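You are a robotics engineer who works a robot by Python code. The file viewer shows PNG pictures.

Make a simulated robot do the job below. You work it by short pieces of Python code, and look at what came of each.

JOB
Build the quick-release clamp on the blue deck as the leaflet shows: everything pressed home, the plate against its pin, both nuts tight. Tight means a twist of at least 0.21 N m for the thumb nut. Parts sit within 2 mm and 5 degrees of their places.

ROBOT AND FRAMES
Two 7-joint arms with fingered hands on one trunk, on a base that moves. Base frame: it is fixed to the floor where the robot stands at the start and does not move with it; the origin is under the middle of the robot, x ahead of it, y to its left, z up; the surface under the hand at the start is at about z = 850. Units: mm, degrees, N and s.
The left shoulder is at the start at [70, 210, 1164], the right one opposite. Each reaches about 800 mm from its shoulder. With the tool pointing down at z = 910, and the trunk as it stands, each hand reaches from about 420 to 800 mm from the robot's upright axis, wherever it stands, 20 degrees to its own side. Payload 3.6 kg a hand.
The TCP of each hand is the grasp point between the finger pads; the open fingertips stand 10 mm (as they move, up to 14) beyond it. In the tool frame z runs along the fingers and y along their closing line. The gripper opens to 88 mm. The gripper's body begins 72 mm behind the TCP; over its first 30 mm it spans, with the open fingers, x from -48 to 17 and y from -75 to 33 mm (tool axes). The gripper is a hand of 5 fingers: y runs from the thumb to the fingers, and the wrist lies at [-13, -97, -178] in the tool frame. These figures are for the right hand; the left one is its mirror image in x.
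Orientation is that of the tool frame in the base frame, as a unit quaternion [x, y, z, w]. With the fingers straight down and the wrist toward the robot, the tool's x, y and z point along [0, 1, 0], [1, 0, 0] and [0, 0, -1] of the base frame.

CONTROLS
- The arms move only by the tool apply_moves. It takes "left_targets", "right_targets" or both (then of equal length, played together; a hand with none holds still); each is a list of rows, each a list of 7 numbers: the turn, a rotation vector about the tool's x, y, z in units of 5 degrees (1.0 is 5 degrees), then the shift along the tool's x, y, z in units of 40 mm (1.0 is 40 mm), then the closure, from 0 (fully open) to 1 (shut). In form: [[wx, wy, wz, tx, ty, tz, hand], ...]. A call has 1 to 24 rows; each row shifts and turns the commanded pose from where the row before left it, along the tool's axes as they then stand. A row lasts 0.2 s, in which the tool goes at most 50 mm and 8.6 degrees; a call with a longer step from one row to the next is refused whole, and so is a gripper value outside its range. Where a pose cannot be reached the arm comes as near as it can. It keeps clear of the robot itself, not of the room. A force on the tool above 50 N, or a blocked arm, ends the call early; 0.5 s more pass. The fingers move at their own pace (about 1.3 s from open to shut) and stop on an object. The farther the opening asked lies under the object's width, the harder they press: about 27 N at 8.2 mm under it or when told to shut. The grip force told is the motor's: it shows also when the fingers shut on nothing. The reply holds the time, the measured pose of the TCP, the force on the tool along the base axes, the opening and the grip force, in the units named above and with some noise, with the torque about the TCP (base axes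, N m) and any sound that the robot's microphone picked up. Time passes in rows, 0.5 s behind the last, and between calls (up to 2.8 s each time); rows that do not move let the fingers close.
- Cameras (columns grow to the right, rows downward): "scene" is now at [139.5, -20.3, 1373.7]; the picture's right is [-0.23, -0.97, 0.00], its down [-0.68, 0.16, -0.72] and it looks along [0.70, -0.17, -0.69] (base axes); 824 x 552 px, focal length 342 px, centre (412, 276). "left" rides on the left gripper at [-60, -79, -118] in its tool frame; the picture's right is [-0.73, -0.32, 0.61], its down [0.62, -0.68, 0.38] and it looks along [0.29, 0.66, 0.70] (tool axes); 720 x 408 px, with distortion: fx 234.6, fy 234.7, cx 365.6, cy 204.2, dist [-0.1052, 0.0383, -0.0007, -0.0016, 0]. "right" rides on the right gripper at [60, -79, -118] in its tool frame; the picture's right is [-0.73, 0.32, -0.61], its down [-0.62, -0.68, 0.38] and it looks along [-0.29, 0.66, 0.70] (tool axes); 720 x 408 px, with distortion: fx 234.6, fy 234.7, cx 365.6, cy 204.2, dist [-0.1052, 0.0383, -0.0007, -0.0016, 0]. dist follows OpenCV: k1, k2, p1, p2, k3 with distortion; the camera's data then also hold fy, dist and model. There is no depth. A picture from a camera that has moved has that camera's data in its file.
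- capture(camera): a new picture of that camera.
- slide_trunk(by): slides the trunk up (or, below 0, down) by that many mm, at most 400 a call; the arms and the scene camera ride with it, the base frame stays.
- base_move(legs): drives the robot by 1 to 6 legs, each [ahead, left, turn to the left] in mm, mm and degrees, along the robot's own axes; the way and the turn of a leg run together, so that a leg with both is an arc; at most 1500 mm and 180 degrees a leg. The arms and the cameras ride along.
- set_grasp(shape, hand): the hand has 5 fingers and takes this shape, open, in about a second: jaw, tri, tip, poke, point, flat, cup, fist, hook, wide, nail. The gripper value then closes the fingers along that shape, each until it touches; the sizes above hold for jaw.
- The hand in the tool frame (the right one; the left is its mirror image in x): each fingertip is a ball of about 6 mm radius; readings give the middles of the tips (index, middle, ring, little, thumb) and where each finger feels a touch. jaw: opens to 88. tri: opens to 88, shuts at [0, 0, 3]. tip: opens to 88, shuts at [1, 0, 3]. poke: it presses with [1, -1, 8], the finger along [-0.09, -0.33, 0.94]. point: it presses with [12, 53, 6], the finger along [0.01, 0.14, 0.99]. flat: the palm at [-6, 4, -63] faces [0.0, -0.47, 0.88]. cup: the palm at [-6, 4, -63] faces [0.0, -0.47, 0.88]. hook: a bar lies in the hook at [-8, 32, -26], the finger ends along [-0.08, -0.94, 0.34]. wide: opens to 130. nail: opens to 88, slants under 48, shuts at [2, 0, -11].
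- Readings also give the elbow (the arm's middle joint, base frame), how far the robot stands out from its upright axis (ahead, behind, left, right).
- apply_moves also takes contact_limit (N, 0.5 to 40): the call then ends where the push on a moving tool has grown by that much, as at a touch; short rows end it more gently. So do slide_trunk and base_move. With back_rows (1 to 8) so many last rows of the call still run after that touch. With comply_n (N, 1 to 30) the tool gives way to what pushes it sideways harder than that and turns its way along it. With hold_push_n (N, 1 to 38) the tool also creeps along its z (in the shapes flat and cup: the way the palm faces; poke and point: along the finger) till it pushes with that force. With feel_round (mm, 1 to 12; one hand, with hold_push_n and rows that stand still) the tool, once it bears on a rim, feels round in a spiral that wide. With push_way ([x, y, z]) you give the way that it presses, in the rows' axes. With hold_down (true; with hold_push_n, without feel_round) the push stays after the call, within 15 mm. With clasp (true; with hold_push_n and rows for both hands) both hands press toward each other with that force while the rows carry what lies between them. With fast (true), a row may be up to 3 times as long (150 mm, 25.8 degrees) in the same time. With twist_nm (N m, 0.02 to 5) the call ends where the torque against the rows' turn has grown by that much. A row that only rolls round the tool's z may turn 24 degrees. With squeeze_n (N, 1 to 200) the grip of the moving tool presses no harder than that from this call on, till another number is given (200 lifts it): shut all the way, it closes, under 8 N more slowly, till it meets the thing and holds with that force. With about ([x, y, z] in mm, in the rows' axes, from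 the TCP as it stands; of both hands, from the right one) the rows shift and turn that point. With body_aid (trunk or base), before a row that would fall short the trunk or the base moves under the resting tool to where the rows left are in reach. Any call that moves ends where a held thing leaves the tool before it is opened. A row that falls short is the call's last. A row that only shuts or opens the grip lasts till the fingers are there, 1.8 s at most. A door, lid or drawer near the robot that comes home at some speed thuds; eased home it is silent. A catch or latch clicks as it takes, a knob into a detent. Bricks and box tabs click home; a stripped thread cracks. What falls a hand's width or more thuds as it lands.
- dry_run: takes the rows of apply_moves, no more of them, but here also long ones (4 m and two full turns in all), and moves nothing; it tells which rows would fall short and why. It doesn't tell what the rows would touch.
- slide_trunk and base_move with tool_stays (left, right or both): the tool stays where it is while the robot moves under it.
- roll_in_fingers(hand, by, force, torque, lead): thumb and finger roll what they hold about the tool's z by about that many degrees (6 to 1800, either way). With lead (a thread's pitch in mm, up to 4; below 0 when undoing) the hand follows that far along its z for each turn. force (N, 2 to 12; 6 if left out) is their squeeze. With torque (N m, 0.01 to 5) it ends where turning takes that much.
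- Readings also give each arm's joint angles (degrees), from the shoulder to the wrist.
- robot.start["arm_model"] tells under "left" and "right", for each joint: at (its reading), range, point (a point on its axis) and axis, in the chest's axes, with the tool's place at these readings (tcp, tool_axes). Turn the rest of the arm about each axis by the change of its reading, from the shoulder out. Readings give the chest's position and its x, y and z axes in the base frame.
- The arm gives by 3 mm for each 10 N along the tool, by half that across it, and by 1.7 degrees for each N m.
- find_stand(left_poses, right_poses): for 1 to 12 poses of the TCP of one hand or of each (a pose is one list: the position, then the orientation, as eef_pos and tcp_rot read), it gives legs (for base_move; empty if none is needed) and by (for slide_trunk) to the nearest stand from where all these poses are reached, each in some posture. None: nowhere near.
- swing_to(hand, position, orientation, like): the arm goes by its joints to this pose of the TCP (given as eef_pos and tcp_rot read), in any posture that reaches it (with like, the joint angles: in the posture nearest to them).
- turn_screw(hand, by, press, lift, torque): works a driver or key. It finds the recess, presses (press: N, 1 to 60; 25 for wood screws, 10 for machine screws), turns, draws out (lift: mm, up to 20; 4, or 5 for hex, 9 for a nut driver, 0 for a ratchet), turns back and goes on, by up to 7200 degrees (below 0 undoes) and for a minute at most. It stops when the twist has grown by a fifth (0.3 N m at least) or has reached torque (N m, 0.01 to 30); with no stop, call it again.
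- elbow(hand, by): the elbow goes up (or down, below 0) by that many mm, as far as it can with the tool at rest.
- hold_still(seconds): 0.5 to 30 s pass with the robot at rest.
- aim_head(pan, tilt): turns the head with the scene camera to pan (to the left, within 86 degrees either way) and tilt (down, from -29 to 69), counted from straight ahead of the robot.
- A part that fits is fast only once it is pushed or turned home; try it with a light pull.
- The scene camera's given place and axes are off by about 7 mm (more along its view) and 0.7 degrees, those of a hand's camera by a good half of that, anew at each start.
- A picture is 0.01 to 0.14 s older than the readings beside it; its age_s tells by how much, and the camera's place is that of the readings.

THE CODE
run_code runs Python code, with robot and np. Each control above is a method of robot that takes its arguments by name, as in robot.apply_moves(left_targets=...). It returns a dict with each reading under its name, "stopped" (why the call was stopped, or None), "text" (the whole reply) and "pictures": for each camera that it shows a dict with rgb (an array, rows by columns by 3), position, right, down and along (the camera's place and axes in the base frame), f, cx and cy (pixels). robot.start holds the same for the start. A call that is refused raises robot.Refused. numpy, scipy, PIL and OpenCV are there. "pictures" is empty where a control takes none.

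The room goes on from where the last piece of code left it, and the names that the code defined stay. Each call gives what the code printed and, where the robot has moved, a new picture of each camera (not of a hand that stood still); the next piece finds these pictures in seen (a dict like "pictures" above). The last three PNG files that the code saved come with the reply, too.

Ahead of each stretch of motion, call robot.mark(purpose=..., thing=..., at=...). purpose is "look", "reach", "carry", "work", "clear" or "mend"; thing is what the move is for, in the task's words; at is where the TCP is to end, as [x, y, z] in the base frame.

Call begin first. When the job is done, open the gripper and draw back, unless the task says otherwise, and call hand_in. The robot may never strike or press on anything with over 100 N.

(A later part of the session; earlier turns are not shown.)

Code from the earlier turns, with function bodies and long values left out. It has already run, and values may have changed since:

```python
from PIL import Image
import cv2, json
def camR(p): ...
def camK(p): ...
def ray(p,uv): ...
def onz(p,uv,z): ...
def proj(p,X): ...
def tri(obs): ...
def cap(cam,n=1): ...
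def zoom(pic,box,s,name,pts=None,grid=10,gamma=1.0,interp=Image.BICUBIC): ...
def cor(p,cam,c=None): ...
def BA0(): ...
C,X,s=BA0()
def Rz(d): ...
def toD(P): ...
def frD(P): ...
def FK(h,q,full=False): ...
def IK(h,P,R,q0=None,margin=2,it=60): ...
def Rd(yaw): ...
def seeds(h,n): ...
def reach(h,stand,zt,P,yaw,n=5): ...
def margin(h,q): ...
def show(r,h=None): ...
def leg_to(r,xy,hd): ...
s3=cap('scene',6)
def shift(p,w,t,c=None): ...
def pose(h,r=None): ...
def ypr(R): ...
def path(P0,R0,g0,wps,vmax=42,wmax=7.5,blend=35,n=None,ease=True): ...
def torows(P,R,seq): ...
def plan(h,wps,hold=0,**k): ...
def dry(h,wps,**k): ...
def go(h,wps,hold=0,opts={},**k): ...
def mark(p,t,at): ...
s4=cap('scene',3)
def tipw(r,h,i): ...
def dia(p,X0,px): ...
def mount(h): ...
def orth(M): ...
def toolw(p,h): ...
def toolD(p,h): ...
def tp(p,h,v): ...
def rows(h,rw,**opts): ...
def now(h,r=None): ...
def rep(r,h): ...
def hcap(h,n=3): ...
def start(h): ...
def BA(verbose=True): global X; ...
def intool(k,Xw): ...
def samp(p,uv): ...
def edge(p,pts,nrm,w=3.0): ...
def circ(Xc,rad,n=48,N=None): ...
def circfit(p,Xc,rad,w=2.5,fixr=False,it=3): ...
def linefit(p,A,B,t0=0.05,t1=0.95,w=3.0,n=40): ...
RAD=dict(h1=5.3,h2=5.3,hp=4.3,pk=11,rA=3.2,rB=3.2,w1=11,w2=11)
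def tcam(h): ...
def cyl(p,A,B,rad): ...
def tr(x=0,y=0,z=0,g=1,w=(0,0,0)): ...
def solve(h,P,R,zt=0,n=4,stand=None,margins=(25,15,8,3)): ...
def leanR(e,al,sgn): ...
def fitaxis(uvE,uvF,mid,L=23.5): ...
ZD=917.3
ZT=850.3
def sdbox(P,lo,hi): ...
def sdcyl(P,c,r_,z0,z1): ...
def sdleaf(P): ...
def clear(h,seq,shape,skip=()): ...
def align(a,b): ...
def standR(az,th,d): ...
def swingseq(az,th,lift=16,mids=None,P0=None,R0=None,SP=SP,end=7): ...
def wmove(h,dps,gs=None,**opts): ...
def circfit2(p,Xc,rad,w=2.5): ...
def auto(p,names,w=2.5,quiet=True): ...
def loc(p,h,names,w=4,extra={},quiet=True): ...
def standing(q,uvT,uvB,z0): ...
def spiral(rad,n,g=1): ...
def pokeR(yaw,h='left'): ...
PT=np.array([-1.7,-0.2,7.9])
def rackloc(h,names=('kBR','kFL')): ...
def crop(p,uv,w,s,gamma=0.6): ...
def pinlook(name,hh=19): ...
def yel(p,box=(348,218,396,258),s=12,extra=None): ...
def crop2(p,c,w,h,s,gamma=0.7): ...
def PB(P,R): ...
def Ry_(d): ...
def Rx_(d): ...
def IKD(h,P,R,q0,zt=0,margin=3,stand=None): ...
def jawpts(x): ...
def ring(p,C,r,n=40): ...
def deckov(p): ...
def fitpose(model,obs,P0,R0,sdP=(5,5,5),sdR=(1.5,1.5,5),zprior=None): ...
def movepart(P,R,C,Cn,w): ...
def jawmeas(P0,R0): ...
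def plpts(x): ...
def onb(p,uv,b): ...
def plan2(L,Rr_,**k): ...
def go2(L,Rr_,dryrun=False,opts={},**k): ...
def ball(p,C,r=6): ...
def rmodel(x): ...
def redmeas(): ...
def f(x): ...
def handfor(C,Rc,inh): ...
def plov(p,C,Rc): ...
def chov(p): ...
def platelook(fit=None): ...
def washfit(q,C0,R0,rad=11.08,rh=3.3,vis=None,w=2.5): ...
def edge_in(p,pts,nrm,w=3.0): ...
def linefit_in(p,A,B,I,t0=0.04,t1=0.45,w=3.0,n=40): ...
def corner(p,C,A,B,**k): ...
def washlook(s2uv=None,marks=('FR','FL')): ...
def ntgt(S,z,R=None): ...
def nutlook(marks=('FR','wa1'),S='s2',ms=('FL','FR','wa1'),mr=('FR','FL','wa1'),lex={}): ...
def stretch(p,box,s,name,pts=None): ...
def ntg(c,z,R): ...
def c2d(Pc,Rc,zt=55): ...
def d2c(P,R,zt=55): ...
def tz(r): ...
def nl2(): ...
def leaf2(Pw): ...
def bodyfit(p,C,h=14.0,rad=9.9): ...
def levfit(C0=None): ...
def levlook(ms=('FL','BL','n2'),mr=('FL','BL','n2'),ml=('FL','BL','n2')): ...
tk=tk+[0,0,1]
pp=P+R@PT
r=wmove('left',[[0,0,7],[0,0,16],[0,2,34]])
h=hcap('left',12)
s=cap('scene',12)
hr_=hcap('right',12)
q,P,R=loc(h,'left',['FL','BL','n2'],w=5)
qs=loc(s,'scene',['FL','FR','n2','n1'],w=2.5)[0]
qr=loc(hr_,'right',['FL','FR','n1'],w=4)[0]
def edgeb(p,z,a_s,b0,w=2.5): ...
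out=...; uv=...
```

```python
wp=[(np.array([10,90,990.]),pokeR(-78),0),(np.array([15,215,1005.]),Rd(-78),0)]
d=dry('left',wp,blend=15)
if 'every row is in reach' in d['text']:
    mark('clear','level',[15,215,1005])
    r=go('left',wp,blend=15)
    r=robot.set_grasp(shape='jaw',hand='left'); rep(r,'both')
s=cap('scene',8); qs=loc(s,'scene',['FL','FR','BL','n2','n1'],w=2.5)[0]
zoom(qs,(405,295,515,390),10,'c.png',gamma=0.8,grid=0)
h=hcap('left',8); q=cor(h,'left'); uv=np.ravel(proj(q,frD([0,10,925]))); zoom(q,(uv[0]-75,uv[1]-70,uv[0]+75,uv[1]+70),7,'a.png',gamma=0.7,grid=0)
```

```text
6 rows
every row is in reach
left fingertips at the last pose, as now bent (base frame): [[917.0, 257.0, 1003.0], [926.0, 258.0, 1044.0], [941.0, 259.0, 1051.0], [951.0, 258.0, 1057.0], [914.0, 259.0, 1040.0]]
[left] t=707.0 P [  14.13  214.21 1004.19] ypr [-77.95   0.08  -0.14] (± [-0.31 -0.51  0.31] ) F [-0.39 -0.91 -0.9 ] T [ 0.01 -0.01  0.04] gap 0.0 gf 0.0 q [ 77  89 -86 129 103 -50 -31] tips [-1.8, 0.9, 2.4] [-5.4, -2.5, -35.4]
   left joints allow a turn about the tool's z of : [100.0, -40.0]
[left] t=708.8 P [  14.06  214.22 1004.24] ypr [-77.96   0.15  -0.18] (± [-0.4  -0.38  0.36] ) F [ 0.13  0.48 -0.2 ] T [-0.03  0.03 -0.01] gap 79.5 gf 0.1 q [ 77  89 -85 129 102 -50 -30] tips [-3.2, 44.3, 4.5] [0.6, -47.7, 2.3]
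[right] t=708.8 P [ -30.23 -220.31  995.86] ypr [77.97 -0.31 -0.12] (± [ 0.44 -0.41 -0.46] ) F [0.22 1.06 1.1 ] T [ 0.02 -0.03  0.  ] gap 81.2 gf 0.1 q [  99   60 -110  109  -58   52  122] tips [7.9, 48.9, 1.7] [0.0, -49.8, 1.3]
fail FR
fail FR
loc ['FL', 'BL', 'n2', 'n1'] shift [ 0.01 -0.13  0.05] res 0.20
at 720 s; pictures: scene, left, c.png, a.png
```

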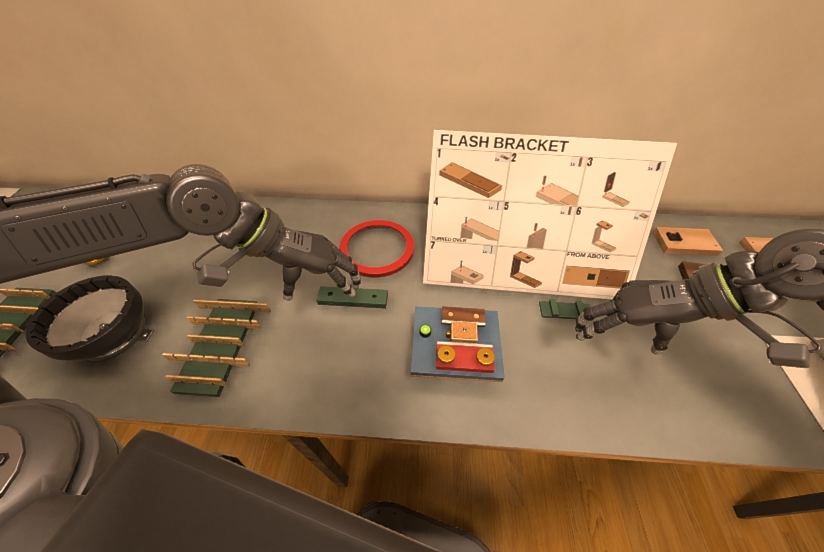

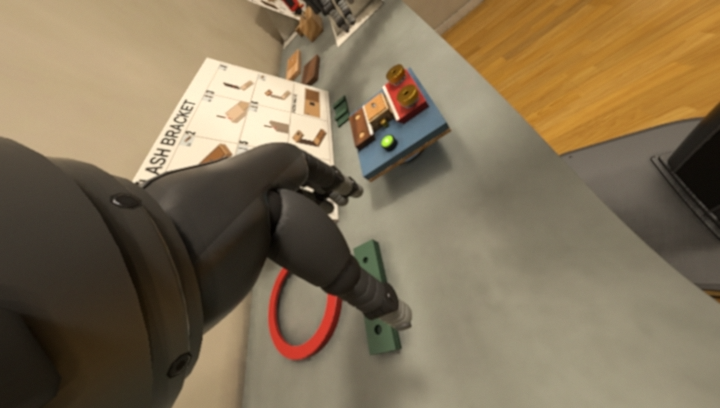

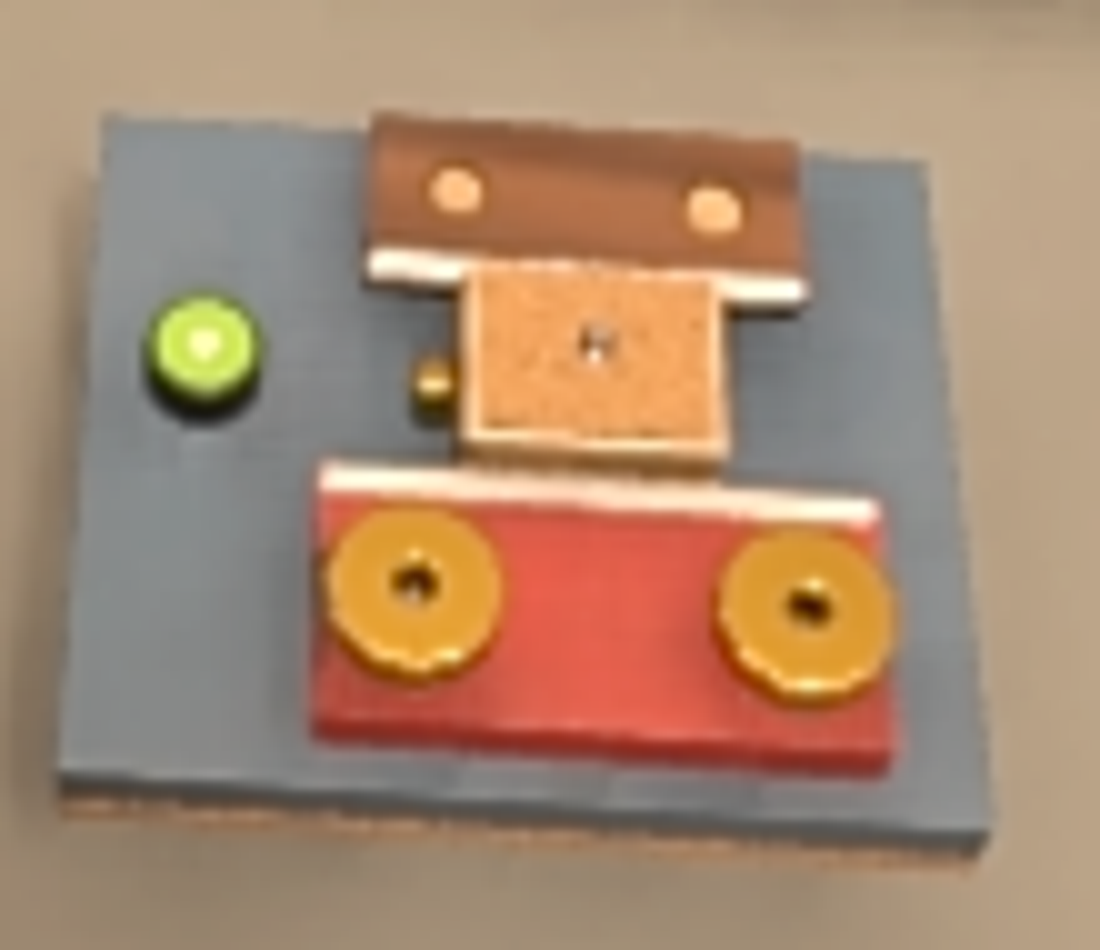

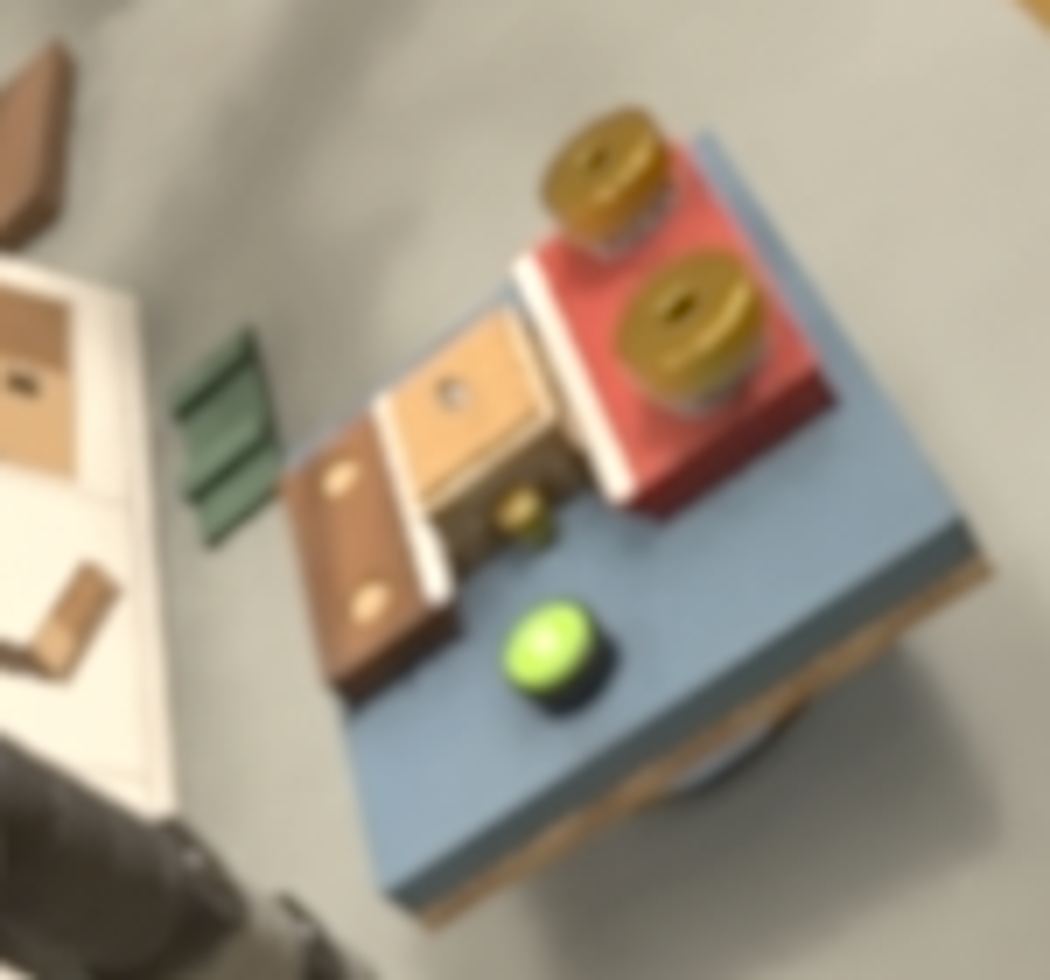

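```python
a_=cap('scene',4); b_=cap('scene',4)
dd=np.abs(cv2.GaussianBlur(a_['rgbf'],(5,5),1.2)-cv2.GaussianBlur(b_['rgbf'],(5,5),1.2)).max(2); print('max diff now',dd.max(),np.unravel_index(dd.argmax(),dd.shape))
old=cor(s3,'scene'); new=cor(b_,'scene')
# both pictures laid flat on the table plane
def flat(p):
    A,B=np.meshgrid(np.arange(420,-160,-1.),np.arange(950,-800,-1.),indexing='ij')
    W=np.c_[A.ravel(),B.ravel(),np.full(A.size,ZT+4)]
    o=frD([0,0,0]); M=np.array([frD(e)-o for e in np.eye(3)]); uv=proj(p,W@M+o).reshape(A.shape+(2,)).astype(np.float32)
    return cv2.remap(p['rgb'],uv[...,0],uv[...,1],cv2.INTER_LINEAR)
Image.fromarray(np.vstack([flat(cor(s4,'scene')),flat(new)])).save('a.png')
```

```text
max diff now 7.676918 (np.int64(188), np.int64(199))
at 726 s; pictures: a.png
```

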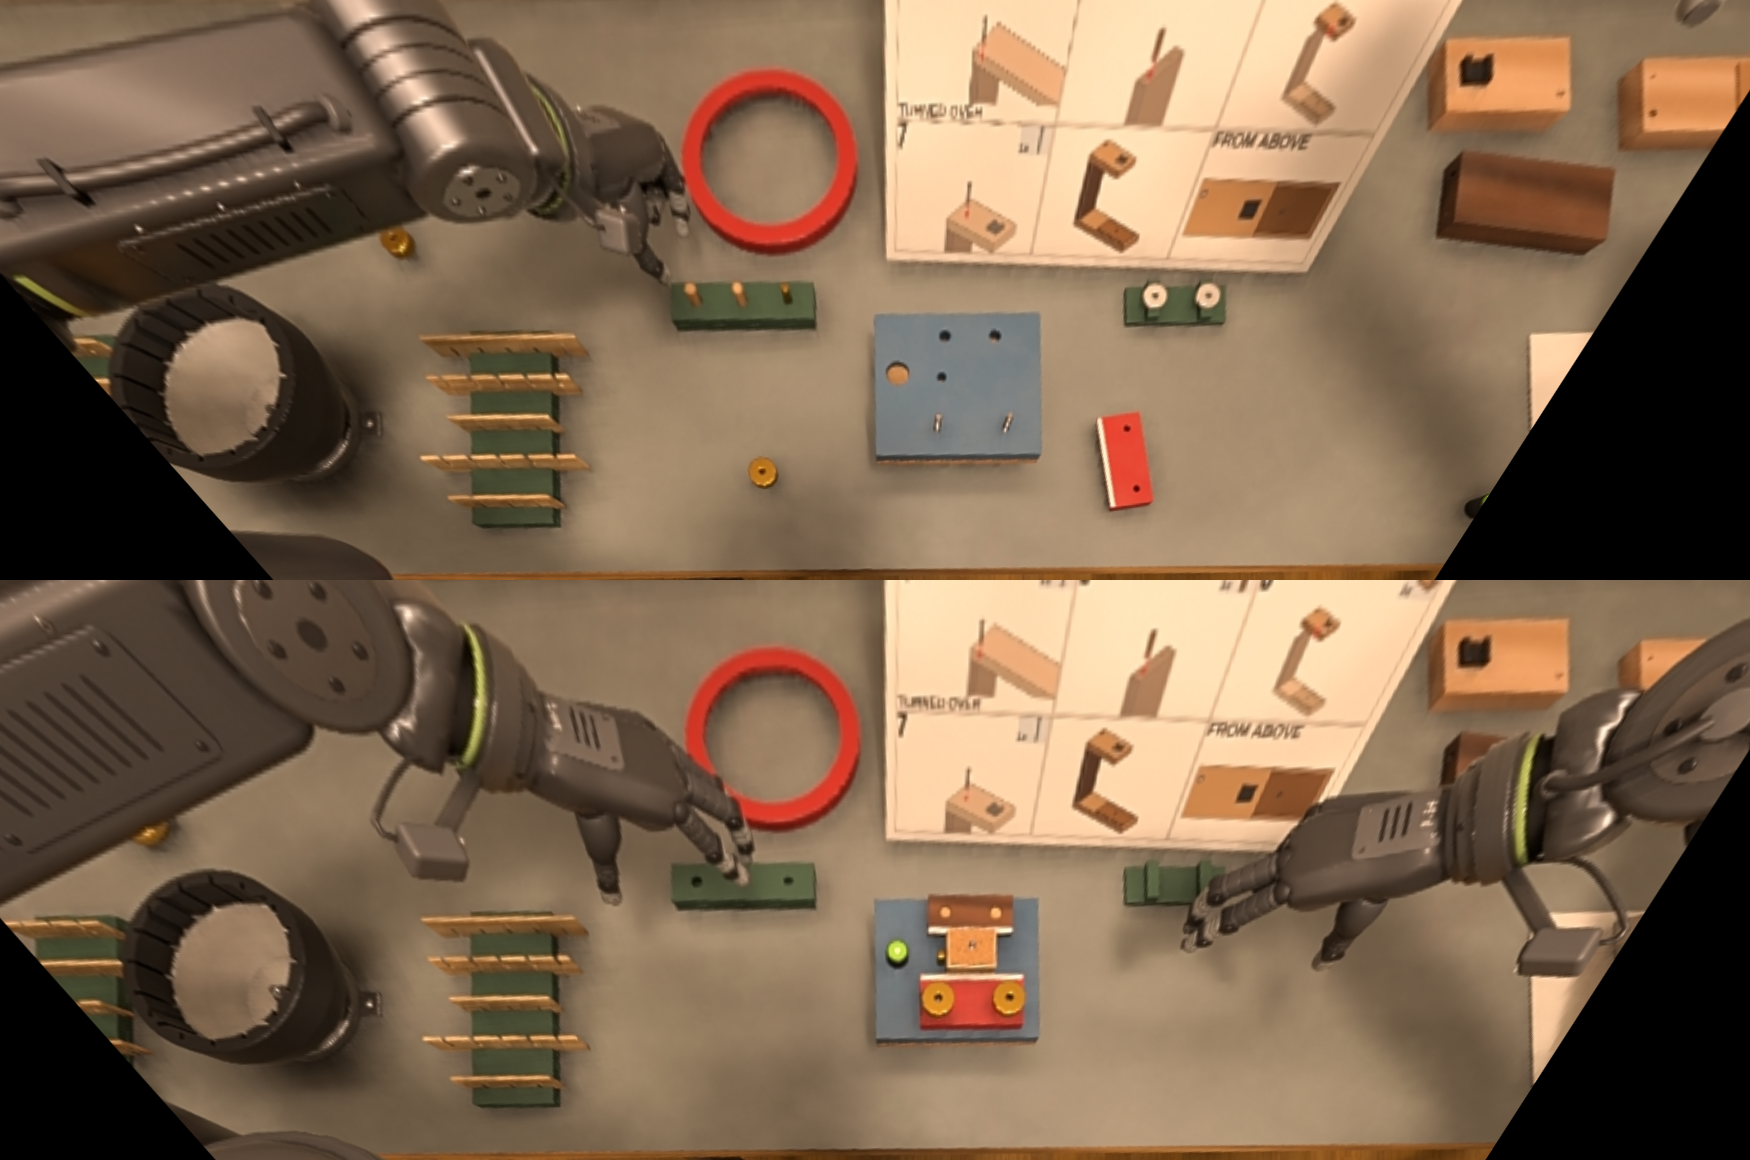

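Request:
hand_in()

```text
Handed in.
```

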